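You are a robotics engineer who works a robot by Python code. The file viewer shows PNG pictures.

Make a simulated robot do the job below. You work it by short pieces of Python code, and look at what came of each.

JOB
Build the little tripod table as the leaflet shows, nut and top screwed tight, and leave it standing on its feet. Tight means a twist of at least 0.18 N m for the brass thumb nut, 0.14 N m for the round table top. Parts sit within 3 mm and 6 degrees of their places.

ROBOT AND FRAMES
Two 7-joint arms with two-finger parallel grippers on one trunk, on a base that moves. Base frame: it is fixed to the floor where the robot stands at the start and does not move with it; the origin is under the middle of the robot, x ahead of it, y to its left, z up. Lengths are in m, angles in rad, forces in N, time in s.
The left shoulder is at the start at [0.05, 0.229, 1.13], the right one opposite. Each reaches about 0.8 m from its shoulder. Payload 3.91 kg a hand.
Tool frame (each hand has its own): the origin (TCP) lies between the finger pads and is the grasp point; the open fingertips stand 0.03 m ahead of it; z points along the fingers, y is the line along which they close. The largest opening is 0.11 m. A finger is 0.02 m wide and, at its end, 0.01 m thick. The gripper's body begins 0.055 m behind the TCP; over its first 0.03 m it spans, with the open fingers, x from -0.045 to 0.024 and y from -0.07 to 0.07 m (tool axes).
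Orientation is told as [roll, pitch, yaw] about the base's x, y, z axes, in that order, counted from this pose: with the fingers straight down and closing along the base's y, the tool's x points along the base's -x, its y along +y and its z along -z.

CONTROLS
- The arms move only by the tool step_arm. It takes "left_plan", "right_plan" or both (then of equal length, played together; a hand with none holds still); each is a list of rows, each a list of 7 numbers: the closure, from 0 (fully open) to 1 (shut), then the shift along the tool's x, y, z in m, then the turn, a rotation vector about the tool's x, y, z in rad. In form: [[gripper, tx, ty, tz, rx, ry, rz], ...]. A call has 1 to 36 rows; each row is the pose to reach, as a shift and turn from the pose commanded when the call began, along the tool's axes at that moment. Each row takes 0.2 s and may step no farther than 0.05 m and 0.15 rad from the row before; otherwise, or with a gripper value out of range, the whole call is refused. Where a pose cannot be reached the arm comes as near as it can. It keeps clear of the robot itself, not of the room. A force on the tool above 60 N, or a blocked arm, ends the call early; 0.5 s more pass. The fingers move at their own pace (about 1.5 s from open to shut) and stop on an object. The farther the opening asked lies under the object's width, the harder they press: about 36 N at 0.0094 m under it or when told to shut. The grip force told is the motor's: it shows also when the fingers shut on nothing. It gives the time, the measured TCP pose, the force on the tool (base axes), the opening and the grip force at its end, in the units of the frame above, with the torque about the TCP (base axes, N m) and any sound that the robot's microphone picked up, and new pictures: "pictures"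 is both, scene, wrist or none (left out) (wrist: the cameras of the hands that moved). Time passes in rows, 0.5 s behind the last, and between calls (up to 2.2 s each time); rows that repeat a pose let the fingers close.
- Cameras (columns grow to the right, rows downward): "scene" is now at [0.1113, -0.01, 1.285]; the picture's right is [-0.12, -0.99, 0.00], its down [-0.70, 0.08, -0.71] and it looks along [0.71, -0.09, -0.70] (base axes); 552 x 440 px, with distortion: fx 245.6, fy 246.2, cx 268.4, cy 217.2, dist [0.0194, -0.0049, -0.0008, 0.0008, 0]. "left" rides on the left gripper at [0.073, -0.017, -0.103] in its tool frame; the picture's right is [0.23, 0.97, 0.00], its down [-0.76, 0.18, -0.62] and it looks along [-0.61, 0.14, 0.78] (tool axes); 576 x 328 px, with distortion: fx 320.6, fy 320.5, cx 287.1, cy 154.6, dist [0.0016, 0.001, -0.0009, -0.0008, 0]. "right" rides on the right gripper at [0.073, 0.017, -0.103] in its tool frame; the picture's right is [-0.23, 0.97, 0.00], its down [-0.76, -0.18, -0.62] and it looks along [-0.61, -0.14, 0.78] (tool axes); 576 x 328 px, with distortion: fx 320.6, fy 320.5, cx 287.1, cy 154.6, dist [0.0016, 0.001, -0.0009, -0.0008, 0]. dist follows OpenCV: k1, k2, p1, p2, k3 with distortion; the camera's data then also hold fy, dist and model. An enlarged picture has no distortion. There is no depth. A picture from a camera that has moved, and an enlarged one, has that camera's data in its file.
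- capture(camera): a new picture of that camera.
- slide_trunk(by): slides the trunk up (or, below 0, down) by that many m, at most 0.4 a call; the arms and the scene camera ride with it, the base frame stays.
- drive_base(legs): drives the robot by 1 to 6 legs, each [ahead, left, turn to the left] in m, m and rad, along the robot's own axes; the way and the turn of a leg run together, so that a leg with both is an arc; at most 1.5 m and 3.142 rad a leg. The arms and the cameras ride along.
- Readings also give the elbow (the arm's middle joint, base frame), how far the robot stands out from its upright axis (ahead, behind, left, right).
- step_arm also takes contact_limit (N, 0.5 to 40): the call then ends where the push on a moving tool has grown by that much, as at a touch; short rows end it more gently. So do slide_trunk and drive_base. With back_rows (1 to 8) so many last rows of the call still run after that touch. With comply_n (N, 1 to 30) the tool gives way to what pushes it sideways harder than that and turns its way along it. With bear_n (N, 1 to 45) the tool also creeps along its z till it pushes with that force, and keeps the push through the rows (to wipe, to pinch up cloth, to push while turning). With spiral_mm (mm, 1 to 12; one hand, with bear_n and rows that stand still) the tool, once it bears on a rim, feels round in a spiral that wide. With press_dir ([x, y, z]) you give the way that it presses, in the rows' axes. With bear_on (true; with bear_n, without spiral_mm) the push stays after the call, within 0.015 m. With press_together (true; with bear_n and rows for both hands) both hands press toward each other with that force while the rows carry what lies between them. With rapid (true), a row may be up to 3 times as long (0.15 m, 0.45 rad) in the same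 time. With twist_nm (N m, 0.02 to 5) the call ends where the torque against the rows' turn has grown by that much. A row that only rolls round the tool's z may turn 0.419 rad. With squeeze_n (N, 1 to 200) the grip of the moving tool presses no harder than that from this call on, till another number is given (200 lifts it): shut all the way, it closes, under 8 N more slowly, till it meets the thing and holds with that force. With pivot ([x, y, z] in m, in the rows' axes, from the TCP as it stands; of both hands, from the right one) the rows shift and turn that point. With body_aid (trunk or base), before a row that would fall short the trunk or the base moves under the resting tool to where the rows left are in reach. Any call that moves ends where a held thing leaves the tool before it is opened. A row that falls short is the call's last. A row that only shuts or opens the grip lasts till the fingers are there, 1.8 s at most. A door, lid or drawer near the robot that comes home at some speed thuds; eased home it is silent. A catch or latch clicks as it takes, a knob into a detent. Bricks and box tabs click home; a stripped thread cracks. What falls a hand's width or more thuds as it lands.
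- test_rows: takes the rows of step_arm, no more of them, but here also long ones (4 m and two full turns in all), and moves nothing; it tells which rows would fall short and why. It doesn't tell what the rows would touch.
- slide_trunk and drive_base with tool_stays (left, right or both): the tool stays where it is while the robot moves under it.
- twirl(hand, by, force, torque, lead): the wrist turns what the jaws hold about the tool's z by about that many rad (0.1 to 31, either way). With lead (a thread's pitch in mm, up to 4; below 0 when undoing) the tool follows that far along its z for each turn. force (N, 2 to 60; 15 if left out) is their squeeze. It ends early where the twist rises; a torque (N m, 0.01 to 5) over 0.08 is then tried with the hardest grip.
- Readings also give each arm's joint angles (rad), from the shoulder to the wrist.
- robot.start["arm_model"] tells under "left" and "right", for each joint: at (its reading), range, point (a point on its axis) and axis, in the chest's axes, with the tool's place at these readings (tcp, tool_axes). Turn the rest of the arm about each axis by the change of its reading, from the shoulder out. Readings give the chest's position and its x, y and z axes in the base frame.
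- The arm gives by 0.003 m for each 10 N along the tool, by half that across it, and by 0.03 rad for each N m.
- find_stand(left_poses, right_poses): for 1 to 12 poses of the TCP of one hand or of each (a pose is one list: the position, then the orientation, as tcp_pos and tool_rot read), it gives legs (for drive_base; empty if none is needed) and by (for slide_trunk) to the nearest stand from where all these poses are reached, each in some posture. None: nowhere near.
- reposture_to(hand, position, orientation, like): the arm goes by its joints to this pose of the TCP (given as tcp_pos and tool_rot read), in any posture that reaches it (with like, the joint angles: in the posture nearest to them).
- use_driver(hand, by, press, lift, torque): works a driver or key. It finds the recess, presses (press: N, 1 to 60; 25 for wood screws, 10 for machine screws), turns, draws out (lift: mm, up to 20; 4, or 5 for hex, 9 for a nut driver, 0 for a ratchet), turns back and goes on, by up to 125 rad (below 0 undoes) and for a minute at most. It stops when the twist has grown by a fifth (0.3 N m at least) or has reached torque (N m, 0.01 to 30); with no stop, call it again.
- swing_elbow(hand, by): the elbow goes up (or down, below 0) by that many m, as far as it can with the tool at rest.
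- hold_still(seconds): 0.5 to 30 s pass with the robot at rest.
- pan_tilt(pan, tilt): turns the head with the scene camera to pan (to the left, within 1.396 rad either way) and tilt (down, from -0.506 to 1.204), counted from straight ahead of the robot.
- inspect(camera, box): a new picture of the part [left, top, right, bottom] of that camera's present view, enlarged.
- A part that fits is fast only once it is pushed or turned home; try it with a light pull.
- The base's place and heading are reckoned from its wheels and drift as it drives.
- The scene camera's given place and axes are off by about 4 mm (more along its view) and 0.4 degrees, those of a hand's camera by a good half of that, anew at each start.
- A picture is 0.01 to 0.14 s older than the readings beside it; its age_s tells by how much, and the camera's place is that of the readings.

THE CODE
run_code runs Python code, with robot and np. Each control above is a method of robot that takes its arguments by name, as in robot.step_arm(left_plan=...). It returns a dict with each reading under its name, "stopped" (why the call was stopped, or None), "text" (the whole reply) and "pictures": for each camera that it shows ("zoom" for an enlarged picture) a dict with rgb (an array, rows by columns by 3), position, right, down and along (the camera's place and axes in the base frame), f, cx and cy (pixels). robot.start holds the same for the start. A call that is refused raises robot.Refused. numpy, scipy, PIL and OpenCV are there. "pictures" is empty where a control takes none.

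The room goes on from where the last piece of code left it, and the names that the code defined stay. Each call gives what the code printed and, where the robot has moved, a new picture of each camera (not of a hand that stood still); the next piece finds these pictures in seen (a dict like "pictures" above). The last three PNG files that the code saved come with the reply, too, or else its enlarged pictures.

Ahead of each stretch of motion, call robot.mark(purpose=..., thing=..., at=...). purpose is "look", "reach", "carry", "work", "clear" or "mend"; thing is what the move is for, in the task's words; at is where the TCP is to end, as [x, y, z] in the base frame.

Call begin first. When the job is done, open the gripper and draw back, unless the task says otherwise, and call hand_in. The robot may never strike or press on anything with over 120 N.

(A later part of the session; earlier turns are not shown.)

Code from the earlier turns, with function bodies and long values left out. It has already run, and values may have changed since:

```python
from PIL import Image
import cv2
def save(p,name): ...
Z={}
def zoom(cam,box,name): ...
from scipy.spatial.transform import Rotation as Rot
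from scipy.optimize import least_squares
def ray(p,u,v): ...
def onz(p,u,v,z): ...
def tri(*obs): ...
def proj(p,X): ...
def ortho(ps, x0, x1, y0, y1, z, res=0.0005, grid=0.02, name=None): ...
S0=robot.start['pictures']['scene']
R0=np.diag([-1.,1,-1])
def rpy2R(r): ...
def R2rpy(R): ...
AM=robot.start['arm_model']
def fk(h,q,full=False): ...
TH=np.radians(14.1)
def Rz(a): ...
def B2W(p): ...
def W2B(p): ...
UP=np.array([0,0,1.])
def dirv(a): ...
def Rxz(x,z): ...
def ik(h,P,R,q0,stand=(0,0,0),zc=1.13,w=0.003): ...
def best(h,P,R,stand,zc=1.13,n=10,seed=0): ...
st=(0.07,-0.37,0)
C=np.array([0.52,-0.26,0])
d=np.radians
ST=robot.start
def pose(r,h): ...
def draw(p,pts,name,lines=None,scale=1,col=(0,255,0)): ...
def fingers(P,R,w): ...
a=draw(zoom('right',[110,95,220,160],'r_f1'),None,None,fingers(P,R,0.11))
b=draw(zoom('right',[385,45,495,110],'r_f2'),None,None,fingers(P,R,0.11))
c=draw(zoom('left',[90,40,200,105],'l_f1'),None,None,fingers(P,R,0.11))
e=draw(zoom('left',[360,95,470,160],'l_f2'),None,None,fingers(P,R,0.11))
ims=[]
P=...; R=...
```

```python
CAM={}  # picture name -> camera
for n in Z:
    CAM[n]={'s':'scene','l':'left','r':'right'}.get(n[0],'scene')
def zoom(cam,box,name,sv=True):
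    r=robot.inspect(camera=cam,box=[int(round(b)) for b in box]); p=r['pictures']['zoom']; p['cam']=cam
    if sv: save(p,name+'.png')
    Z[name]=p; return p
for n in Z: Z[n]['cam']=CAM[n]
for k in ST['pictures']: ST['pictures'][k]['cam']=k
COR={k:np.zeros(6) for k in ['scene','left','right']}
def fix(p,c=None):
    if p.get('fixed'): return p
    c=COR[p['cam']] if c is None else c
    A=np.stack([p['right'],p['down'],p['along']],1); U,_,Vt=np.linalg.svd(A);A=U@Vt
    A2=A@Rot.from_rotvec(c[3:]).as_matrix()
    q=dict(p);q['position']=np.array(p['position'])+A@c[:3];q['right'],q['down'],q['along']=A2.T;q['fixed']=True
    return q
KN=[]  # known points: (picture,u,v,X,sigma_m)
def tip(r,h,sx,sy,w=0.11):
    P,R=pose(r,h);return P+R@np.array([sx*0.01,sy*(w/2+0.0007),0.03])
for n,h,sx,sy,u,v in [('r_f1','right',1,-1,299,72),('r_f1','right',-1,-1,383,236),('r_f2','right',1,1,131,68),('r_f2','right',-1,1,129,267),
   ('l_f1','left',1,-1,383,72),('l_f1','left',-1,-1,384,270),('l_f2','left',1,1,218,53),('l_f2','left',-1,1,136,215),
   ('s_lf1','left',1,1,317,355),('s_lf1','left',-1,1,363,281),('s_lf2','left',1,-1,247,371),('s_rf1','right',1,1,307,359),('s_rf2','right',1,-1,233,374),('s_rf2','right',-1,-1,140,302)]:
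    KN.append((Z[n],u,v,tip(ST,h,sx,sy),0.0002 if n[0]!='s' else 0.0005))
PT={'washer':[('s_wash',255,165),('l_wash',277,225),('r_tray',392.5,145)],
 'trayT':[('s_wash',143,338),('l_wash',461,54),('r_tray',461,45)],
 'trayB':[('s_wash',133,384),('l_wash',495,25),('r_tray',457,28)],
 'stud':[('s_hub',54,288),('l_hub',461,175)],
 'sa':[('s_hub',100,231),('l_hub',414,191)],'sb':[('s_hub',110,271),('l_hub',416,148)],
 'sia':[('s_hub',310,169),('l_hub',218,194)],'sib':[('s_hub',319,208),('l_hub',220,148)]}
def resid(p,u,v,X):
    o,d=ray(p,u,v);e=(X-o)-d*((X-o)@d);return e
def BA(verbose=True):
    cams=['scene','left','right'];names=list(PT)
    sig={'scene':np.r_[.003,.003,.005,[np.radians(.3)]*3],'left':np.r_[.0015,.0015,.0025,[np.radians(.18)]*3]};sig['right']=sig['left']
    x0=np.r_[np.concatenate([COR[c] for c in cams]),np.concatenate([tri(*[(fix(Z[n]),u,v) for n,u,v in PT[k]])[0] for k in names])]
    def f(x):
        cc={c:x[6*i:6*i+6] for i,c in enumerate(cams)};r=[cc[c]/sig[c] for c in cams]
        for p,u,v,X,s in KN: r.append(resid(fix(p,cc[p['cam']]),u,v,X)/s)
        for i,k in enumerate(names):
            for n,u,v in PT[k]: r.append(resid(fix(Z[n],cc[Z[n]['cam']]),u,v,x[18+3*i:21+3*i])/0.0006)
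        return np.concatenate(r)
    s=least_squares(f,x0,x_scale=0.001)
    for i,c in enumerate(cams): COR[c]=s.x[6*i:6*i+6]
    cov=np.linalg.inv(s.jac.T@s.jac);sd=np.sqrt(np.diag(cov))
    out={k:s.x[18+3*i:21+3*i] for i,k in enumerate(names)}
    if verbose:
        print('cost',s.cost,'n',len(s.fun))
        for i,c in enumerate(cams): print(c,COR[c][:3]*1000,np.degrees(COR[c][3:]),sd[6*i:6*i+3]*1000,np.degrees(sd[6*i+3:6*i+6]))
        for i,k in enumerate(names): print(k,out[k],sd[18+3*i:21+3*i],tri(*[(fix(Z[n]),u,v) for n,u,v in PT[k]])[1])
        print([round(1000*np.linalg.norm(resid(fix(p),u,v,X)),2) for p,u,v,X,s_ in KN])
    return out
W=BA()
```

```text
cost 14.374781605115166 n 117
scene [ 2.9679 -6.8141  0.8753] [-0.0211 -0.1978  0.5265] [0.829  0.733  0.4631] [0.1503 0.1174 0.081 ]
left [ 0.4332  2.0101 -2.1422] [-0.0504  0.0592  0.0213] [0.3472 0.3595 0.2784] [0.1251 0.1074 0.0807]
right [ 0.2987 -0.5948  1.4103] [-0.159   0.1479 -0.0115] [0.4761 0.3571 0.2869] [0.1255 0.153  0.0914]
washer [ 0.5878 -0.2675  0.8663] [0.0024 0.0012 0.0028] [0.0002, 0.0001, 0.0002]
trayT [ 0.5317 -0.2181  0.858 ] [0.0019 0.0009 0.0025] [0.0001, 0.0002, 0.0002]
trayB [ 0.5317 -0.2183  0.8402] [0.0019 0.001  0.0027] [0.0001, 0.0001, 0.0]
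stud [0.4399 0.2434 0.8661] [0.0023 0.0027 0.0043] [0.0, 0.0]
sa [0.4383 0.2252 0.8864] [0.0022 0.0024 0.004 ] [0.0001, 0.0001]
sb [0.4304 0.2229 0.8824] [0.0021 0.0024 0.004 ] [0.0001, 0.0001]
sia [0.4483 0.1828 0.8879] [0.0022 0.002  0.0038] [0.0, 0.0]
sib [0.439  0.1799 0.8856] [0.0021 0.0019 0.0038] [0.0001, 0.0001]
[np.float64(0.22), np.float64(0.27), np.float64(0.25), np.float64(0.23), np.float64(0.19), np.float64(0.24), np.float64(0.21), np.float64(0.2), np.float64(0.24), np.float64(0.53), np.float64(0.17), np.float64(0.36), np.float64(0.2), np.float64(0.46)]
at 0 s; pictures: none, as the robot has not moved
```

```python
F=lambda n: fix(Z[n])
stud=W['stud']
# flange face centre: on the right camera's ray through the hole, and on the left camera's mid-plane
o,dd=ray(F('r_col'),330,189)
ol,d1=ray(F('l_col'),51,88);_,d2=ray(F('l_col'),54,233);dm=d1+d2
nrm=np.cross(dm,stud-ol);t=((ol-o)@nrm)/(dd@nrm);fl=o+t*dd
ax=(stud-fl)/np.linalg.norm(stud-fl);print(fl,ax,np.linalg.norm(stud-fl))
def sr(p,u,v,fl,ax):
    o,dd=ray(p,u,v);n=np.cross(ax,dd);n/=np.linalg.norm(n);r=(o-fl)@n
    s=np.linalg.lstsq(np.stack([ax,-dd,n],1),o-fl,rcond=None)[0][0];return round(s,4),round(r,4)
for n,pts in [('l_col',[(51,88),(54,233),(68,88),(73,233),(120,123),(123,197),(142,135),(142,186),(250,130),(252,187),(330,104),(328,208)]),
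  ('l_hub',[(130,117),(130,245),(177,64),(168,294),(205,76),(200,282),(392,74),(385,277),(450,159),(450,191)]),
  ('s_hub',[(105,168),(160,360),(312,99),(372,305),(390,123),(424,241)]),('s_fl',[(314,91),(390,346),(178,223),(203,312)])]:
    print(n,[sr(F(n),u,v,fl,ax) for u,v in pts])
for k in ['sa','sb','sia','sib']:
    v=W[k]-fl;s=v@ax;v=v-s*ax;print(k,s,np.linalg.norm(v),np.degrees(np.arctan2(-W2B(v)[0],v[2])))
print(np.linalg.norm(W['sa']-W['sb']),np.linalg.norm(W['sia']-W['sib']))
```

```text
[0.4922 0.0212 0.8753] [-0.2288  0.9726 -0.0403] 0.2284391668416023
l_col [(np.float64(0.0015), np.float64(0.0324)), (np.float64(0.0001), np.float64(-0.0324)), (np.float64(0.0092), np.float64(0.0323)), (np.float64(0.0089), np.float64(-0.0326)), (np.float64(0.0322), np.float64(0.0167)), (np.float64(0.0327), np.float64(-0.0166)), (np.float64(0.0421), np.float64(0.0112)), (np.float64(0.0416), np.float64(-0.0117)), (np.float64(0.0919), np.float64(0.0126)), (np.float64(0.0929), np.float64(-0.0131)), (np.float64(0.1286), np.float64(0.0235)), (np.float64(0.1286), np.float64(-0.0235))]
l_hub [(np.float64(0.1515), np.float64(0.0141)), (np.float64(0.1523), np.float64(-0.0143)), (np.float64(0.1616), np.float64(0.0254)), (np.float64(0.1613), np.float64(-0.0255)), (np.float64(0.1681), np.float64(0.0227)), (np.float64(0.1687), np.float64(-0.023)), (np.float64(0.2107), np.float64(0.0225)), (np.float64(0.2118), np.float64(-0.0226)), (np.float64(0.2257), np.float64(0.0036)), (np.float64(0.2261), np.float64(-0.0035))]
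s_hub [(np.float64(0.2115), np.float64(-0.0223)), (np.float64(0.2117), np.float64(0.0222)), (np.float64(0.1664), np.float64(-0.0241)), (np.float64(0.1664), np.float64(0.0247)), (np.float64(0.1521), np.float64(-0.0138)), (np.float64(0.1522), np.float64(0.0143))]
s_fl [(np.float64(0.0015), np.float64(-0.0323)), (np.float64(0.0016), np.float64(0.0327)), (np.float64(0.0415), np.float64(-0.0109)), (np.float64(0.0419), np.float64(0.0113))]
sa 0.21031635449189404 0.020364200619215966 16.166079481412396
sb 0.2100053874945396 0.020878144831143034 41.91359432116321
sia 0.16676761527636252 0.02014490938262739 16.451696603726525
sib 0.16615387011021693 0.022948317283924997 42.199356518109425
0.00920015167812024 0.009993929336364388
at 0 s; pictures: none, as the robot has not moved
```

```python
ZB=0.841
S=fix(S0);L0=fix(ST['pictures']['left']);Rr0=fix(ST['pictures']['right'])
e=[onz(S,u,v,ZB) for u,v in [(0,342),(250,262),(540,172)]]+[onz(L0,u,v,ZB) for u,v in [(10,22),(560,22)]]
print(np.array([W2B(x) for x in e]))
print('leg foot',W2B(onz(F('a'),379,217,0)),W2B(onz(F('a'),392,211,0)))
for z in [0.1,0.15,0.2,0.25,0.3]: print(z,W2B(onz(F('a'),392,203,z)),W2B(onz(F('a'),0,357,z)))
print('leaflet',W2B(onz(S,108,208,ZB)),W2B(onz(S,260,181,ZB)))
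zl=0.858+0.016
print('far root',W2B(onz(F('s_dov'),153,100,zl)),W2B(onz(F('s_dov'),134,163,zl)))
print('mid root',W2B(onz(F('s_dov'),330,242,zl)),W2B(onz(F('s_dov'),316,313,zl)))
print('nut',W2B(onz(F('s_dov'),108,252,0.875)))
print('washer',W2B(W['washer']),W2B(W['trayT']))
```

```text
[[ 0.4217  0.3355  0.841 ]
 [ 0.4193 -0.1145  0.841 ]
 [ 0.4079 -1.0469  0.841 ]
 [ 0.4066 -0.4363  0.841 ]
 [ 0.418   0.3421  0.841 ]]
leg foot [ 0.4156 -1.3463  0.    ] [ 0.4162 -1.4005  0.    ]
0.1 [ 0.411 -1.318  0.1  ] [ 0.4448 -0.1437  0.1   ]
0.15 [ 0.3983 -1.2644  0.15  ] [ 0.4307 -0.1394  0.15  ]
0.2 [ 0.3856 -1.2107  0.2   ] [ 0.4166 -0.1351  0.2   ]
0.25 [ 0.373 -1.157  0.25 ] [ 0.4025 -0.1308  0.25  ]
0.3 [ 0.3603 -1.1034  0.3   ] [ 0.3884 -0.1265  0.3   ]
leaflet [0.7285 0.1878 0.841 ] [ 0.6904 -0.2359  0.841 ]
far root [ 0.7143 -0.6135  0.874 ] [ 0.6849 -0.5851  0.874 ]
mid root [ 0.627  -0.6096  0.874 ] [ 0.5983 -0.5819  0.874 ]
nut [ 0.6449 -0.5469  0.875 ]
washer [ 0.505  -0.4026  0.8663] [ 0.4625 -0.3411  0.858 ]
at 0 s; pictures: none, as the robot has not moved
```

```python
from scipy.spatial.transform import Slerp
from scipy.interpolate import PchipInterpolator
cur=ST
def upd(r):
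    global cur
    if 'left_tcp_pos' in r: cur=r
    return r
def show(r=None,hs=('left','right')):
    r=r or cur
    print('t',r['time_s'],'stopped:',r['stopped'])
    for h in hs:
        print(h,np.array(r[h+'_tcp_pos']),np.array(r[h+'_tool_rot']),'F',r[h+'_wrist_force'],'T',r[h+'_ft_torque'],'w',r[h+'_width'],'g',r[h+'_grasp_force'],'\n   q',r[h+'_joint angles'],'el',r[h+'_elbow'])
    ex=[l for l in r['text'].split('\n') if not any(l.startswith(k) for k in ['left_','right_','time_s','chest axes','head pan'])]
    print(' | '.join(ex))
def G(w): return float(np.clip(1-w/0.11,0,1))
def rv(A,B): return Rot.from_matrix(A.T@B).as_rotvec()
def dense(wps,m=60):
    # wps: list of (P,R,g); smooth curve through them
    Ps=np.array([w[0] for w in wps]);seg=[max(np.linalg.norm(Ps[i+1]-Ps[i])/0.045,np.linalg.norm(rv(wps[i][1],wps[i+1][1]))/0.135,0.3) for i in range(len(wps)-1)]
    t=np.r_[0,np.cumsum(seg)];tt=np.linspace(0,t[-1],m*len(seg))
    P=PchipInterpolator(t,Ps)(tt) if len(wps)>2 else Ps[0]+np.outer(tt/t[-1],Ps[1]-Ps[0])
    R=Slerp(t,Rot.from_matrix([w[1] for w in wps]))(tt).as_matrix()
    return P,R,np.interp(tt,t,[w[2] for w in wps])
def resample(P,R,g,n=None,v=0.045,w=0.135):
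    ds=np.maximum(np.linalg.norm(np.diff(P,axis=0),axis=1)/v,np.linalg.norm(Rot.from_matrix(np.transpose(R[:-1],(0,2,1))@R[1:]).as_rotvec(),axis=1)/w)+1e-7
    s=np.r_[0,np.cumsum(ds)]
    nmin=max(int(np.ceil(s[-1]+1.2)),2)
    n=max(n or 0,nmin)
    sp=np.ones(n)
    if n>=4: sp[0]=0.5;sp[-1]=0.35;sp[-2]=0.8
    ss=np.minimum(np.cumsum(sp)/sp.sum()*s[-1],s[-1])
    Pn=np.stack([np.interp(ss,s,P[:,k]) for k in range(3)],1);Rn=Slerp(s,Rot.from_matrix(R))(ss).as_matrix()
    return [(Pn[i],Rn[i],float(np.interp(ss[i],s,g))) for i in range(n)]
def path(h,wps,g0=None,n=None,v=0.045,w=0.135,start=None):
    P,R=start or pose(cur,h)
    if g0 is None: g0=GR[h]
    return resample(*dense([(P,R,g0)]+list(wps)),n=n,v=v,w=w)
GR={'left':0.,'right':0.}
def rows(h,ps,start=None):
    P0,R0_=start or pose(cur,h)
    return [[float(g)]+[float(x) for x in R0_.T@(P-P0)]+[float(x) for x in rv(R0_,R)] for P,R,g in ps]
def pad(ps,n): return ps+[ps[-1]]*(n-len(ps))
def mk(left=None,right=None):
    n=max(len(left or []),len(right or []));kw={}
    if left: kw['left_plan']=rows('left',pad(left,n))
    if right: kw['right_plan']=rows('right',pad(right,n))
    return kw
def test(left=None,right=None):
    print(max(len(left or []),len(right or [])),'rows:',robot.test_rows(**mk(left,right))['text'])
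def go(left=None,right=None,quiet=False,**k):
    r=upd(robot.step_arm(**mk(left,right),**k))
    if left: GR['left']=left[-1][2]
    if right: GR['right']=right[-1][2]
    if not quiet: show(r,[h for h,x in (('left',left),('right',right)) if x])
    return r
def stand():
    c=np.array(cur['chest position']);A=np.array(cur['chest axes']);return (c[0],c[1],np.arctan2(A[0][1],A[0][0])),c[2]
def simq(h,ps,st=None,zc=None,q=None,every=2):
    s0,z0=stand();st=st or s0;zc=zc or z0;q=np.array(cur[h+'_joint angles']) if q is None else q
    for i,(P,R,g) in enumerate(ps):
        q,e,mg,el=ik(h,P,R,q,st,zc,w=0.001)
        if i%every==0 or i==len(ps)-1: print(i,q.round(2),'err %.4f margin %.2f'%(e,mg),el.round(2))
    return q
# grasp of the lying column
SG=0.072
N=fl+SG*ax
nup=UP-ax*(UP@ax);nup/=np.linalg.norm(nup);tow=np.cross(nup,ax)
print('toward robot',tow)
gam=d(10);tl=d(20)
nn=nup*np.cos(gam)+tow*np.sin(gam)
zg=-nn*np.cos(tl)-ax*np.sin(tl);Rg=Rxz(ax,zg);Pg=N-0.010*zg
for sx in(-1,1):
    for sy in (-1,1): print((Pg+Rg@[sx*.01,sy*0.04,0.03]))
Ppre=Pg-0.07*zg
pr=path('right',[(np.array([0.41,-0.04,1.03]),Rot.from_rotvec(0.62*Rot.from_matrix(Rg@R0.T).as_rotvec()).as_matrix()@R0,0.25),(Ppre,Rg,G(0.06))],n=16)
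RL=Rxz(UP,dirv(d(-95))-0.6*UP)
pl=path('left',[(np.array([0.40,0.36,1.12]),RL,0.3)])
print(len(pr),len(pl));test(pl,pr)
simq('right',pr+[(Pg,Rg,0)]);simq('left',pl);
```

```text
toward robot [-0.9734 -0.229   0.    ]
[0.4439 0.0662 0.851 ]
[0.5204 0.0847 0.8649]
[0.4408 0.0844 0.8435]
[0.5173 0.103  0.8574]
16 15
16 rows: right hand would fall short: row 7, 8, 9, 10, 11, 12, 13, 14, 15, 16 (row 7: joint 1, 2 at its end (1 is at the shoulder); short by 0.007 m and 0.017 rad; another posture of the arm reaches the last pose; with body_aid the robot looks for a place from which the rows are in reach)
0 [-0.28  2.31  0.72  2.06 -0.82  1.49 -2.26] err 0.0000 margin 0.26 [ 0.13 -0.45  0.2 ]
2 [-0.34  2.47  0.73  2.09 -0.83  1.3  -1.99] err 0.0000 margin 0.10 [ 0.15 -0.41  0.23]
4 [-0.53  2.57  0.89  2.07 -0.96  1.26 -1.61] err 0.0000 margin 0.00 [ 0.2  -0.38  0.23]
6 [-1.15  2.57  1.52  2.02 -1.37  1.65 -1.11] err 0.0034 margin 0.00 [ 0.3  -0.38  0.11]
8 [-1.15  2.57  1.44  2.06 -1.45  1.47 -0.9 ] err 0.0473 margin 0.00 [ 0.3  -0.38  0.11]
10 [-1.15  2.57  1.36  2.08 -1.54  1.29 -0.69] err 0.0966 margin 0.00 [ 0.3  -0.38  0.11]
12 [-1.15  2.57  1.28  2.09 -1.61  1.12 -0.5 ] err 0.1506 margin 0.00 [ 0.3  -0.38  0.1 ]
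14 [-1.15  2.57  1.22  2.1  -1.66  0.98 -0.33] err 0.2012 margin 0.00 [ 0.3  -0.38  0.1 ]
16 [-1.15  2.57  1.06  2.09 -1.74  0.86 -0.29] err 0.2131 margin 0.00 [ 0.3  -0.38  0.1 ]
0 [ 2.03  0.38 -1.25  1.67 -1.02  1.95 -1.61] err 0.0000 margin 0.05 [0.31 0.33 0.14]
2 [ 1.95  0.57 -1.24  1.72 -0.95  1.9  -1.51] err 0.0000 margin 0.10 [0.3  0.38 0.11]
4 [ 1.88  0.76 -1.23  1.75 -0.88  1.86 -1.45] err 0.0000 margin 0.15 [0.27 0.43 0.08]
6 [ 1.81  0.94 -1.23  1.74 -0.81  1.81 -1.41] err 0.0000 margin 0.19 [0.24 0.47 0.05]
8 [ 1.74  1.1  -1.24  1.71 -0.75  1.78 -1.39] err 0.0000 margin 0.23 [0.2  0.5  0.03]
10 [ 1.68  1.24 -1.26  1.64 -0.67  1.74 -1.37] err 0.0000 margin 0.26 [0.17 0.52 0.02]
12 [ 1.62  1.34 -1.29  1.55 -0.59  1.72 -1.34] err 0.0000 margin 0.29 [0.14 0.53 0.01]
14 [ 1.58  1.39 -1.31  1.49 -0.55  1.7  -1.33] err 0.0000 margin 0.30 [0.12 0.53 0.01]
at 0 s; pictures: scene
```

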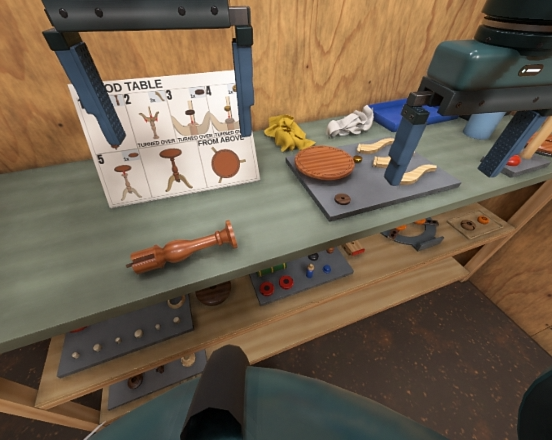

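```python
s0=stand()[0]
for o in best('right',Ppre,Rg,s0,n=16)[:6]: print(o)
print()
for o in best('right',Pg,Rg,s0,n=16)[:3]: print(o)
stB=(0.065,-0.37,0)
print('stand col')
for o in best('right',[0.52,-0.26,0.92],Rxz(UP,dirv(d(40))-0.36*UP),stB,n=12)[:3]: print(o)
print('legs')
for p in ([0.687,-0.617,0.89],[0.50,-0.61,0.89]):
    for o in best('right',p,Rxz(dirv(d(-112)),-UP),stB,n=12)[:3]: print(o)
print('insert')
for al in (30,50,70):
    er=dirv(d(al-90))
    for o in best('right',np.array([0.52,-0.26,1.07])+0.043*er-0.022*dirv(d(al)),Rxz(er*np.cos(d(20))+UP*np.sin(d(20)),dirv(d(al))),stB,n=12)[:3]: print(al,o)
```

```text
stand col
(np.float64(0.58), array([ 0.81,  0.28, -1.31,  1.94, -0.05, -0.96, -2.17]), array([ 0.27, -0.3 , -0.21]))
(np.float64(0.58), array([ 1.08,  0.31, -1.58,  1.94, -0.06, -0.97, -1.84]), array([ 0.32, -0.31, -0.14]))
legs
(np.float64(0.57), array([ 1.65,  0.41, -1.99,  0.83, -1.25,  1.33,  2.32]), array([ 0.34, -0.34,  0.01]))
(np.float64(0.37), array([ 1.33,  0.41, -1.17,  0.83, -1.94,  1.64,  2.32]), array([ 0.33, -0.34, -0.06]))
(np.float64(0.19), array([ 1.15,  0.27, -0.6 ,  0.83,  0.68, -1.82, -0.96]), array([ 0.33, -0.3 , -0.11]))
(np.float64(0.18), array([ 0.93,  0.84, -0.91,  1.9 , -1.92,  1.83,  2.82]), array([ 0.23, -0.45, -0.12]))
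(np.float64(0.12), array([ 0.86,  0.8 , -0.81,  1.9 ,  1.17, -1.89, -0.35]), array([ 0.23, -0.44, -0.14]))
(np.float64(0.1), array([ 1.61,  0.94, -1.79,  1.9 , -1.6 ,  1.39,  2.91]), array([ 0.25, -0.47,  0.  ]))
insert
30 (np.float64(0.33), array([ 0.45,  0.03, -0.81,  2.18, -0.25, -1.  , -1.44]), array([ 0.2 , -0.22, -0.27]))
30 (np.float64(0.33), array([ 0.85,  0.3 , -1.15,  2.18, -0.27, -1.14, -0.89]), array([ 0.28, -0.3 , -0.19]))
30 (np.float64(0.33), array([ 0.65,  0.19, -0.97,  2.18, -0.27, -1.07, -1.14]), array([ 0.25, -0.27, -0.24]))
50 (np.float64(0.43), array([ 0.74,  0.36, -0.9 ,  2.09,  0.28, -0.67, -1.37]), array([ 0.26, -0.32, -0.21]))
50 (np.float64(0.43), array([ 0.92,  0.47, -1.09,  2.09,  0.14, -0.63, -1.04]), array([ 0.28, -0.35, -0.17]))
50 (np.float64(0.43), array([ 0.94,  0.48, -1.11,  2.09,  0.12, -0.63, -1.01]), array([ 0.28, -0.35, -0.16]))
70 (np.float64(0.66), array([ 0.76,  0.33, -0.76,  1.85, -1.86,  0.59,  0.86]), array([ 0.27, -0.32, -0.21]))
70 (np.float64(0.66), array([ 1.14,  0.55, -1.24,  1.85, -1.83,  0.19,  1.15]), array([ 0.3 , -0.37, -0.11]))
70 (np.float64(0.66), array([ 1.3 ,  0.58, -1.44,  1.86,  0.7 , -0.05, -1.27]), array([ 0.31, -0.38, -0.07]))
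at 0 s; pictures: none, as the robot has not moved
```

```python
def aik(h,P,R,st,zc=1.13,nsw=36):
    # all branches, over elbow swivel; returns list of (margin,q,elbow)
    rs=np.random.RandomState(1);rg=np.array(AM[h]['range']);out=[]
    for i in range(nsw):
        q0=rg.mean(1)+0.4*(rg[:,1]-rg[:,0])*rs.uniform(-1,1,7);q0[1]=rs.uniform(0,1.3);q0[0]=rs.uniform(0,2.2)
        q,e,mg,el=ik(h,P,R,q0,st,zc,w=0.001)
        if e<0.001: out.append((round(float(mg),2),q.round(2),el.round(2)))
    return out
def pr_(out,k=3):
    for sg in (1,-1):
        o=sorted([x for x in out if x[1][5]*sg>0],key=lambda t:-t[0])
        for x in o[:k]: print('  ',*x)
print('pre');pr_(aik('right',Ppre,Rg,s0,nsw=24))
print('grasp');pr_(aik('right',Pg,Rg,s0,nsw=24))
```

```text
pre
   0.08 [ 1.59 -0.32 -1.64  1.07 -1.83  1.8  -0.41] [ 0.34 -0.11  0.  ]
   0.07 [ 1.65 -0.33 -1.72  1.07 -1.73  1.75 -0.39] [ 0.34 -0.11  0.02]
   0.06 [ 1.68 -0.34 -1.76  1.07 -1.68  1.71 -0.39] [ 0.33 -0.11  0.03]
   0.07 [ 1.67 -0.34 -1.75  1.07  1.45 -1.72  2.75] [ 0.34 -0.11  0.03]
   0.06 [ 1.7  -0.34 -1.79  1.07  1.5  -1.69  2.75] [ 0.33 -0.11  0.03]
   0.0 [ 1.36 -0.34 -1.33  1.07  0.9  -2.01  2.63] [ 0.33 -0.11 -0.06]
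grasp
   0.13 [ 1.47 -0.27 -1.7   1.07 -1.93  1.71 -0.42] [ 0.34 -0.13 -0.03]
   0.12 [ 1.57 -0.29 -1.84  1.07 -1.76  1.62 -0.4 ] [ 0.34 -0.12 -0.01]
   0.12 [ 1.54 -0.28 -1.8   1.07 -1.81  1.64 -0.4 ] [ 0.34 -0.13 -0.01]
   0.12 [ 1.54 -0.28 -1.8   1.07  1.33 -1.64  2.74] [ 0.34 -0.12 -0.01]
   0.12 [ 1.54 -0.28 -1.8   1.07  1.33 -1.65  2.74] [ 0.34 -0.13 -0.01]
   0.01 [ 1.79 -0.39 -2.18  1.07  1.78 -1.37  2.74] [ 0.33 -0.1   0.05]
at 0 s; pictures: none, as the robot has not moved
```

```python
gam=d(0);tl=d(10)
nn=nup*np.cos(gam)+tow*np.sin(gam)
zg=-nn*np.cos(tl)-ax*np.sin(tl);Rg=Rxz(ax,zg);N=fl+0.070*ax;Pg=N-0.008*zg
print([round((Pg+Rg@[sx*.01,sy*0.04,0.03])[2],4) for sx in(-1,1) for sy in (-1,1)])
Ppre=Pg-0.09*zg
o=aik('left',Ppre,Rg,s0,nsw=24);pr_(o,4)
print('grasp');pr_(aik('left',Pg,Rg,s0,nsw=16))
def jsim(h,q1,q0=None,n=9):
    q0=np.array(cur[h+'_joint angles']) if q0 is None else q0
    st,zc=stand();Rb=Rz(st[2]);t0=np.array([st[0],st[1],zc])
    for t in np.linspace(0,1,n):
        P,R,pts,_=fk(h,q0+(q1-q0)*t,True);print(round(t,2),'tcp',(Rb@P+t0).round(3),'z',(Rb@R[:,2]).round(2),'wrist',(Rb@pts[5]+t0).round(2),'el',(Rb@pts[3]+t0).round(2))
qn=sorted([x for x in o if x[1][5]<0],key=lambda t:-t[0])[0][1];jsim('left',qn)
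```

```text
[np.float64(0.8531), np.float64(0.8531), np.float64(0.8489), np.float64(0.8489)]
   0.11 [ 1.59  0.67 -1.52  1.76 -1.49  1.42  2.89] [0.31 0.41 0.01]
   0.0 [-1.11  2.57  1.03  1.76 -1.15  1.05  2.79] [0.3  0.38 0.11]
   0.0 [-1.11  2.57  1.03  1.76 -1.15  1.05  2.79] [0.3  0.38 0.11]
   0.0 [ 2.33  0.31 -2.57  1.76 -0.64  0.75  2.48] [0.28 0.31 0.19]
   0.37 [ 1.34  0.62 -1.19  1.76  1.48 -1.63 -0.25] [ 0.31  0.39 -0.05]
   0.34 [ 2.12  0.53 -2.23  1.76  2.09 -0.97 -0.4 ] [0.29 0.37 0.13]
   0.14 [ 2.25  0.41 -2.43  1.76  2.31 -0.83 -0.53] [0.28 0.34 0.17]
   0.12 [ 1.09  0.49 -0.84  1.76  1.26 -1.89 -0.31] [ 0.3   0.36 -0.12]
grasp
   0.12 [ 0.79  0.33 -0.69  1.7  -2.22  1.89  2.67] [ 0.27  0.32 -0.2 ]
   0.0 [ 2.11  0.24 -2.57  1.7  -0.79  0.59  2.59] [0.32 0.29 0.14]
   0.27 [ 0.92  0.45 -0.9   1.7   1.09 -1.74 -0.38] [ 0.29  0.35 -0.16]
   0.25 [ 1.96  0.41 -2.32  1.7   2.   -0.78 -0.35] [0.32 0.34 0.1 ]
   0.22 [ 0.88  0.41 -0.83  1.7   1.04 -1.79 -0.4 ] [ 0.28  0.34 -0.17]
0.0 tcp [0.35  0.041 1.208] z [ 0. -0. -1.] wrist [0.35 0.04 1.4 ] el [0.31 0.31 1.27]
0.12 tcp [ 0.309 -0.031  1.217] z [-0.34 -0.46 -0.82] wrist [0.37 0.06 1.37] el [0.32 0.32 1.25]
0.25 tcp [ 0.299 -0.08   1.277] z [-0.5  -0.78 -0.37] wrist [0.39 0.07 1.35] el [0.33 0.33 1.22]
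0.38 tcp [ 0.35  -0.096  1.342] z [-0.34 -0.93  0.13] wrist [0.41 0.08 1.32] el [0.33 0.34 1.2 ]
0.5 tcp [ 0.448 -0.08   1.359] z [ 0.1  -0.92  0.38] wrist [0.43 0.1  1.29] el [0.33 0.35 1.17]
0.62 tcp [ 0.547 -0.044  1.3  ] z [ 0.55 -0.8   0.23] wrist [0.44 0.11 1.26] el [0.33 0.36 1.15]
0.75 tcp [0.593 0.002 1.181] z [ 0.74 -0.63 -0.22] wrist [0.45 0.12 1.22] el [0.32 0.37 1.12]
0.88 tcp [0.561 0.052 1.053] z [ 0.54 -0.44 -0.72] wrist [0.46 0.13 1.19] el [0.32 0.38 1.1 ]
1.0 tcp [0.471 0.107 0.97 ] z [ 0.05 -0.21 -0.98] wrist [0.46 0.15 1.16] el [0.31 0.39 1.08]
at 0 s; pictures: none, as the robot has not moved
```

```python
TL=d(30);SG=0.072;ZG=0.012
zg=-nup*np.cos(TL)-ax*np.sin(TL);Rg=Rxz(-ax,zg);N=fl+SG*ax;Pg=N-ZG*zg
print([round((Pg+Rg@[sx*.01,sy*0.04,0.03])[2],4) for sx in(-1,1) for sy in (-1,1)])
Ppre=Pg-0.08*zg
def LH(C,beta,z0=None,back=0.):
    # left hand on the inverted column standing at C
    z=dirv(beta)*np.cos(TL)-UP*np.sin(TL)
    Nn=np.array([C[0],C[1],(ZB if z0 is None else z0)+SG])
    return Nn-(ZG+back)*z,Rxz(-UP,z)
Cr=np.array([0.455,0.11])
seq=[(Ppre,Rg,0),(Pg,Rg,0),(Pg+[0,0,0.1],Rg,0)]
Pu,Ru=LH(Cr,d(-70),0.9)
print('turn',np.degrees(np.linalg.norm(rv(Rg,Ru))),Rg@rv(Rg,Ru))
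ps=path('left',seq+[(Pu,Ru,0)]);print(len(ps))
q=simq('left',ps,every=3)
st_=(Pu,Ru)
for b0,b1 in [(-70,10),(10,-110)]:
    ps=[LH(Cr,d(b))+(0,) for b in np.linspace(b0,b1,13)]
    q=simq('left',ps,q=q,every=2)
def mid(a,b,t=0.5): return (a[0]+(b[0]-a[0])*t,a[1]@Rot.from_rotvec(t*rv(a[1],b[1])).as_matrix(),0)
T=seq+[mid(seq[-1],(Pu,Ru)),(Pu,Ru,0)]+[LH(Cr,d(b))+(0,) for b in [-70,-50,-30,-10,10,-10,-30,-50,-70,-90,-110,-90,-70,-50,-30,-10,10]]
test(left=T)
```

```text
[np.float64(0.8519), np.float64(0.8519), np.float64(0.8626), np.float64(0.8626)]
turn 175.3169919105614 [ 0.6317 -2.1164 -2.1177]
42
0 [ 2.04  0.37 -1.25  1.65 -1.04  1.96 -1.61] err 0.0000 margin 0.05 [0.31 0.32 0.14]
3 [ 1.96  0.56 -1.29  1.69 -1.03  1.87 -1.39] err 0.0000 margin 0.14 [0.3  0.38 0.11]
6 [ 1.86  0.72 -1.35  1.75 -1.07  1.7  -1.16] err 0.0000 margin 0.31 [0.28 0.42 0.07]
9 [ 1.73  0.85 -1.42  1.83 -1.16  1.46 -0.9 ] err 0.0000 margin 0.55 [0.27 0.45 0.04]
12 [ 1.57  0.93 -1.5   1.88 -1.3   1.18 -0.62] err 0.0000 margin 0.64 [0.25 0.46 0.  ]
15 [ 1.4   0.81 -1.61  1.8  -1.5   0.91 -0.42] err 0.0000 margin 0.71 [ 0.27  0.44 -0.04]
18 [ 1.57  0.82 -1.52  1.85 -1.4   1.08 -0.42] err 0.0000 margin 0.66 [ 0.28  0.44 -0.  ]
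21 [ 1.57  0.84 -1.53  1.93 -1.53  1.03 -0.7 ] err 0.0000 margin 0.58 [0.27 0.45 0.  ]
24 [ 1.56  0.89 -1.54  2.01 -1.66  0.95 -1.  ] err 0.0000 margin 0.51 [ 0.26  0.46 -0.  ]
27 [ 1.54  0.94 -1.56  2.07 -1.76  0.85 -1.33] err 0.0000 margin 0.44 [ 0.25  0.47 -0.01]
30 [ 1.53  1.   -1.59  2.11 -1.81  0.72 -1.71] err 0.0000 margin 0.40 [ 0.23  0.48 -0.01]
33 [ 1.51  1.05 -1.62  2.12 -1.76  0.58 -2.19] err 0.0000 margin 0.39 [ 0.22  0.49 -0.01]
36 [ 1.47  1.1  -1.61  2.1  -1.57  0.49 -2.81] err 0.0000 margin 0.19 [ 0.21  0.5  -0.02]
39 [ 2.21  0.87 -2.57  2.06 -2.76 -0.21 -1.79] err 0.0001 margin 0.00 [0.23 0.46 0.11]
41 [ 2.19  0.89 -2.56  2.04 -2.84 -0.27 -1.88] err 0.0000 margin 0.01 [0.23 0.46 0.11]
0 [ 1.93  0.92 -2.43  1.99 -2.85 -0.22 -2.01] err 0.0000 margin 0.01 [0.24 0.47 0.05]
2 [ 1.78  1.02 -2.24  2.13 -2.86  0.12 -1.98] err 0.0000 margin 0.01 [0.22 0.49 0.02]
4 [ 1.45  1.07 -1.88  2.24 -2.86  0.49 -1.98] err 0.0000 margin 0.00 [ 0.21  0.49 -0.03]
6 [ 0.74  0.96 -1.13  2.32 -2.86  0.92 -2.19] err 0.0001 margin 0.00 [ 0.19  0.47 -0.14]
8 [ 1.36  0.87 -1.73  2.34 -2.86  1.19 -1.67] err 0.0191 margin 0.00 [ 0.26  0.45 -0.05]
10 [ 2.04  0.26 -2.53  2.32 -2.8   1.34 -0.65] err 0.0000 margin 0.03 [0.33 0.3  0.12]
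12 [ 1.98  0.18 -2.42  2.25 -2.54  1.5  -0.6 ] err 0.0000 margin 0.15 [0.34 0.27 0.11]
0 [ 1.98  0.18 -2.42  2.25 -2.54  1.5  -0.6 ] err 0.0000 margin 0.15 [0.34 0.27 0.11]
2 [ 2.08  0.29 -2.57  2.33 -2.86  1.24 -0.7 ] err 0.0084 margin 0.00 [0.32 0.31 0.13]
4 [ 0.42  0.81 -0.76  2.32 -2.79  1.   -2.5 ] err 0.0000 margin 0.07 [ 0.15  0.44 -0.2 ]
6 [ 0.57  0.99 -0.85  2.19 -2.21  0.66 -2.98] err 0.0000 margin 0.02 [ 0.16  0.48 -0.15]
8 [ 2.02  0.84 -2.57  1.99 -2.44 -0.27 -2.38] err 0.0000 margin 0.00 [0.25 0.45 0.08]
10 [ 1.98  0.72 -2.57  1.74 -2.85 -0.68 -2.11] err 0.0000 margin 0.00 [0.28 0.43 0.08]
12 [ 1.88  0.55 -2.57  1.44 -2.86 -1.1  -2.21] err 0.0146 margin 0.00 [0.31 0.38 0.07]
22 rows: left hand would fall short: row 5, 6, 7, 9, 10, 11, 12, 16, 17, 21, 22 (row 5: joint 7 at its end (1 is at the shoulder); short by 0.005 m and 0.401 rad; another posture of the arm reaches the last pose; with body_aid the robot looks for a place from which the rows are in reach)
at 0 s; pictures: scene
```

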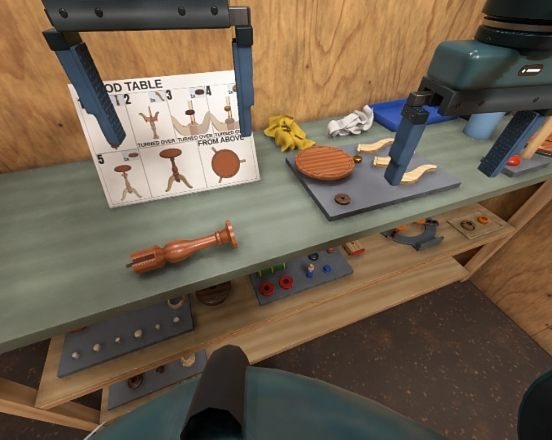

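```python
w_=rv(Rg,Ru);an=np.linalg.norm(w_);w2=-w_/an*(2*np.pi-an)
def via(t): return (seq[-1][0]+(Pu-seq[-1][0])*t,Rg@Rot.from_rotvec(t*w2).as_matrix(),0)
ps=path('left',seq+[via(.33),via(.67),(Pu,Ru,0)])
q=simq('left',ps,every=4)
for b0,b1 in [(-70,10),(10,-110)]:
    ps=[LH(Cr,d(b))+(0,) for b in np.linspace(b0,b1,13)]
    q=simq('left',ps,q=q,every=2)
T=seq+[via(.33),via(.67),(Pu,Ru,0)]+[LH(Cr,d(b))+(0,) for b in [-70,-50,-30,-10,10,-10,-30,-50,-70,-90,-110,-90,-70,-50,-30,-10,10]]
test(left=T)
```

```text
0 [ 2.04  0.37 -1.25  1.65 -1.04  1.96 -1.61] err 0.0000 margin 0.05 [0.31 0.32 0.14]
4 [ 1.93  0.62 -1.31  1.71 -1.04  1.82 -1.32] err 0.0000 margin 0.19 [0.29 0.39 0.1 ]
8 [ 1.77  0.81 -1.4   1.8  -1.13  1.54 -0.99] err 0.0000 margin 0.47 [0.27 0.44 0.05]
12 [ 1.57  0.93 -1.51  1.88 -1.3   1.17 -0.61] err 0.0000 margin 0.64 [0.25 0.46 0.  ]
16 [ 1.46  0.81 -1.58  1.83 -1.46  0.98 -0.39] err 0.0000 margin 0.69 [ 0.28  0.44 -0.02]
20 [ 1.55  0.81 -1.52  1.78 -1.25  1.1  -0.11] err 0.0000 margin 0.73 [ 0.28  0.44 -0.  ]
24 [ 1.53  0.85 -1.53  1.75 -1.09  1.07  0.26] err 0.0000 margin 0.77 [ 0.27  0.45 -0.01]
28 [ 1.51  0.9  -1.55  1.75 -0.95  0.98  0.65] err 0.0000 margin 0.76 [ 0.26  0.46 -0.01]
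32 [ 1.5   0.97 -1.6   1.81 -0.85  0.84  1.07] err 0.0000 margin 0.70 [ 0.24  0.47 -0.01]
36 [ 1.54  1.05 -1.7   1.9  -0.8   0.65  1.53] err 0.0000 margin 0.61 [ 0.22  0.49 -0.01]
40 [ 1.67  1.09 -1.89  2.01 -0.85  0.44  2.11] err 0.0000 margin 0.50 [0.21 0.5  0.01]
42 [ 1.75  1.09 -1.98  2.04 -0.88  0.37  2.3 ] err 0.0000 margin 0.47 [0.21 0.5  0.02]
0 [ 1.54  1.07 -1.93  1.99 -0.86  0.3   2.14] err 0.0000 margin 0.53 [ 0.22  0.49 -0.01]
2 [ 1.95  0.92 -2.47  2.13 -0.71 -0.16  2.25] err 0.0000 margin 0.10 [0.24 0.47 0.06]
4 [ 2.01  0.81 -2.57  2.24 -0.35 -0.51  2.08] err 0.0000 margin 0.00 [0.26 0.45 0.08]
6 [ 1.99  0.7  -2.54  2.32 -0.13 -0.84  2.1 ] err 0.0000 margin 0.02 [0.28 0.42 0.08]
8 [ 1.93  0.58 -2.46  2.35  0.07 -1.15  2.15] err 0.0000 margin 0.11 [0.31 0.39 0.08]
10 [ 1.86  0.46 -2.35  2.32  0.28 -1.42  2.23] err 0.0000 margin 0.19 [0.33 0.35 0.07]
12 [ 1.79  0.35 -2.24  2.25  0.49 -1.64  2.32] err 0.0000 margin 0.27 [0.34 0.32 0.05]
0 [ 1.79  0.35 -2.24  2.25  0.49 -1.64  2.32] err 0.0000 margin 0.27 [0.34 0.32 0.05]
2 [ 1.9   0.51 -2.4   2.34  0.18 -1.29  2.19] err 0.0000 margin 0.16 [0.32 0.37 0.07]
4 [ 1.99  0.7  -2.54  2.32 -0.13 -0.84  2.1 ] err 0.0000 margin 0.02 [0.28 0.42 0.08]
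6 [ 1.98  0.88 -2.51  2.19 -0.43 -0.32  2.05] err 0.0000 margin 0.05 [0.25 0.46 0.07]
8 [ 1.73  1.02 -2.16  1.99 -0.49  0.24  1.83] err 0.0000 margin 0.41 [0.23 0.48 0.02]
10 [ 1.61  0.94 -2.    1.74 -0.4   0.7   1.57] err 0.0000 margin 0.57 [ 0.25  0.47 -0.  ]
12 [ 1.57  0.78 -1.95  1.46 -0.37  1.11  1.38] err 0.0000 margin 0.62 [ 0.28  0.43 -0.01]
23 rows: left hand would fall short: row 5, 6, 7, 10, 11, 12, 13, 17, 18, 22, 23 (row 5: joint 7 at its end (1 is at the shoulder); short by 0.003 m and 1.274 rad; another posture of the arm reaches the last pose; with body_aid the robot looks for a place from which the rows are in reach)
at 0 s; pictures: scene
```

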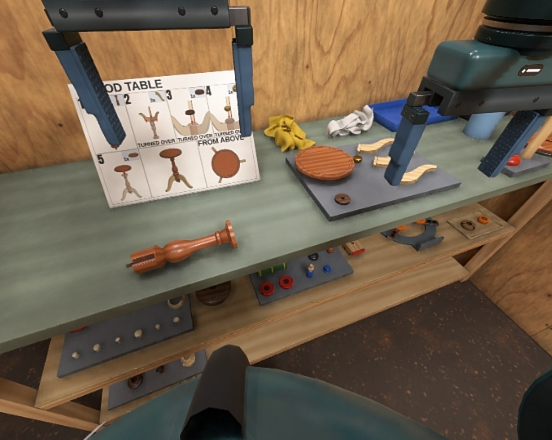

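```python
def rows(h,ps,start=None):
    P0,R0_=start or pose(cur,h);out=[];prev=np.zeros(3)
    for P,R,g in ps:
        v=rv(R0_,R);n=np.linalg.norm(v)
        if n>1e-6:
            v2=v*(1-2*np.pi/n)
            if np.linalg.norm(v2-prev)<np.linalg.norm(v-prev): v=v2
        prev=v;out.append([float(g)]+[float(x) for x in R0_.T@(P-P0)]+[float(x) for x in v])
    return out
print(np.array(rows('left',T)))
test(left=T)
```

```text
[[ 0.     -0.114   0.0988  0.2574  0.5033  0.3991 -1.7488]
 [ 0.     -0.1237  0.0573  0.3252  0.5033  0.3991 -1.7488]
 [ 0.     -0.1238  0.057   0.2252  0.5033  0.3991 -1.7488]
 [ 0.     -0.1163  0.0644  0.2267  0.1316  1.0223 -2.6116]
 [ 0.     -0.1085  0.072   0.2282 -0.5719  1.7991 -3.2993]
 [ 0.     -0.101   0.0794  0.2297 -1.9172  2.7384 -3.3332]
 [ 0.     -0.101   0.0795  0.2887 -1.9172  2.7384 -3.3332]
 [ 0.     -0.0978  0.0777  0.2887 -1.6814  3.6153 -2.9306]
 [ 0.     -0.0955  0.075   0.2887 -1.2011  4.5156 -2.1052]
 [ 0.     -0.0943  0.0716  0.2887 -0.4377  5.1458 -0.7881]
 [ 0.     -0.0943  0.068   0.2887  0.4642  5.1453  0.7722]
 [ 0.     -0.0943  0.0716  0.2887 -0.4377  5.1458 -0.7881]
 [ 0.     -0.0955  0.075   0.2887 -1.2011  4.5156 -2.1052]
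 [ 0.     -0.0978  0.0777  0.2887 -1.6814  3.6153 -2.9306]
 [ 0.     -0.101   0.0795  0.2887 -1.9172  2.7384 -3.3332]
 [ 0.     -0.1045  0.0802  0.2887 -1.9932  1.9897 -3.4602]
 [ 0.     -0.1081  0.0795  0.2887 -1.9731  1.3766 -3.4219]
 [ 0.     -0.1045  0.0802  0.2887 -1.9932  1.9897 -3.4602]
 [ 0.     -0.101   0.0795  0.2887 -1.9172  2.7384 -3.3332]
 [ 0.     -0.0978  0.0777  0.2887 -1.6814  3.6153 -2.9306]
 [ 0.     -0.0955  0.075   0.2887 -1.2011  4.5156 -2.1052]
 [ 0.     -0.0943  0.0716  0.2887 -0.4377  5.1458 -0.7881]
 [ 0.     -0.0943  0.068   0.2887  0.4642  5.1453  0.7722]]
23 rows: every row is in reach
at 0 s; pictures: scene
```

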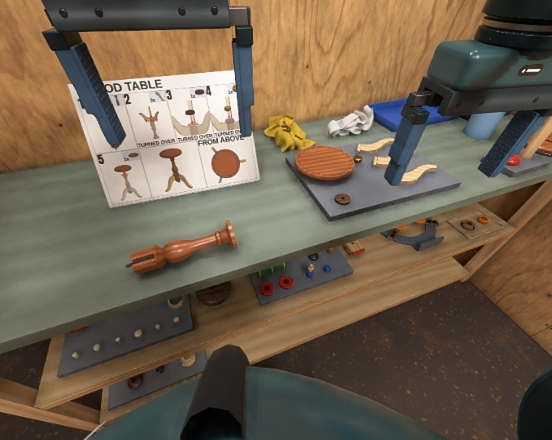

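```python
def unwrap(R):
    v=Rot.from_matrix(R[0].T@R).as_rotvec()
    for i in range(1,len(v)):
        n=np.linalg.norm(v[i])
        if n>1e-6:
            v2=v[i]*(1-2*np.pi/n)
            if np.linalg.norm(v2-v[i-1])<np.linalg.norm(v[i]-v[i-1]): v[i]=v2
    return v
def resample(P,R,g,n=None,v=0.045,w=0.135):
    ds=np.maximum(np.linalg.norm(np.diff(P,axis=0),axis=1)/v,np.linalg.norm(np.diff(unwrap(R),axis=0),axis=1)/w)+1e-7
    s=np.r_[0,np.cumsum(ds)]
    n=max(n or 0,int(np.ceil(s[-1]+1.35)),2)
    sp=np.ones(n)
    if n>=4: sp[0]=0.5;sp[-1]=0.35;sp[-2]=0.8
    ss=np.minimum(np.cumsum(sp)/sp.sum()*s[-1],s[-1])
    Pn=np.stack([np.interp(ss,s,P[:,k]) for k in range(3)],1);Rn=Slerp(s,Rot.from_matrix(R))(ss).as_matrix()
    return [(Pn[i],Rn[i],float(np.interp(ss[i],s,g))) for i in range(n)]
def mark(p,t,at): robot.mark(purpose=p,thing=t,at=[round(float(x),4) for x in at])
Ppre=Pg-0.06*zg
ps=path('left',[(Ppre,Rg,G(0.062))]);test(left=ps)
mark('reach','column',Pg)
r=go(left=ps)
print(Ppre,R2rpy(Rg))
```

```text
16 rows: every row is in reach
t 3.6 stopped: None
left [0.4683 0.1308 0.933 ] [0.004 0.562 1.803] F [0.7, -0.2, 0.1] T [0.0, -0.01, -0.01] w 0.0614 g 0.1 
   q [1.571, 0.906, -1.691, 1.857, -1.353, 0.944, -0.48] el [0.2547, 0.4582, 1.1285]
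left joints allow a turn about the tool's z of: [2.443, -3.84] | trunk travel left (down, up): [-0.35, 0.153] | robot x, y, heading: [-0.0037, -0.0029, -0.002] | stands out: [0.521, 0.295, 0.525, 0.531] | chest position: [0.0, 0.0005, 1.1304]
[0.4669 0.1287 0.9333] [0.     0.5639 1.8018]
at 4 s; pictures: scene, left
```

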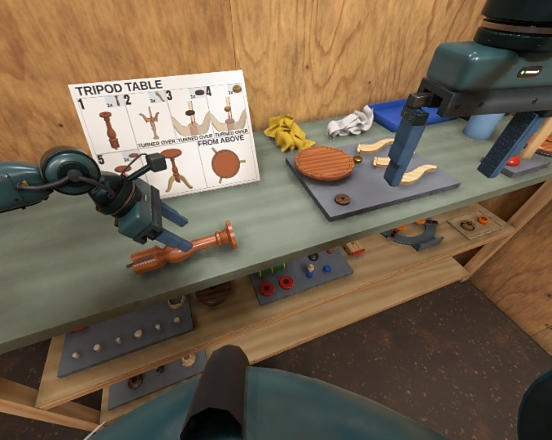

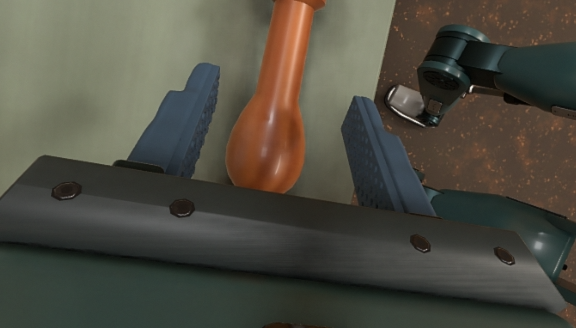

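```python
PROF=[(0,0.0325),(0.008,0.0325),(0.015,0.0175),(0.027,0.012),(0.032,0.0167),(0.036,0.0167),(0.042,0.0113),(0.092,0.0129),(0.108,0.020),(0.128,0.0235),(0.142,0.0205),(0.152,0.0141),(0.162,0.0255),(0.167,0.0255),(0.167,0.0225),(0.211,0.0225),(0.211,0.0035),(0.228,0.0035)]
def basis(a):
    u=np.cross(a,[1,0,0.]) if abs(a[0])<0.8 else np.cross(a,[0,1.,0]);u/=np.linalg.norm(u);return u,np.cross(a,u)
def circ(c,a,r,n=48):
    u,v=basis(a);t=np.linspace(0,2*np.pi,n);return c+r*(np.outer(np.cos(t),u)+np.outer(np.sin(t),v))
def colmodel(p,f0,a):
    v=f0+0.1*a-p['position'];n=np.cross(a,v);n/=np.linalg.norm(n)
    return [[f0+s*a+sg*r*n for s,r in PROF] for sg in(-1,1)]+[circ(f0+s*a,a,r) for s,r in [(0,.0325),(.211,.0225)]]
def cap(cam,name=None):
    p=robot.capture(camera=cam)['pictures'][cam];p['cam']=cam
    if name: Z[name]=p
    return p
p=fix(cap('left','l1'));draw(p,None,'a.png',colmodel(p,fl,ax)+fingers(*pose(cur,'left'),cur['left_width']),scale=2)
zoom('scene',[68,68,255,160],'leaf')
p=fix(zoom('scene',[60,130,250,282],'s_hand',False));P,R=pose(cur,'left')
draw(p,[P+R@[0.073,-0.017,-0.103],P-0.19*R[:,2],P-0.135*R[:,2]],'b.png',colmodel(p,fl,ax)+fingers(P,R,cur['left_width']),scale=2);
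```

```text
at 4 s; pictures: a.png, leaf.png, b.png
```

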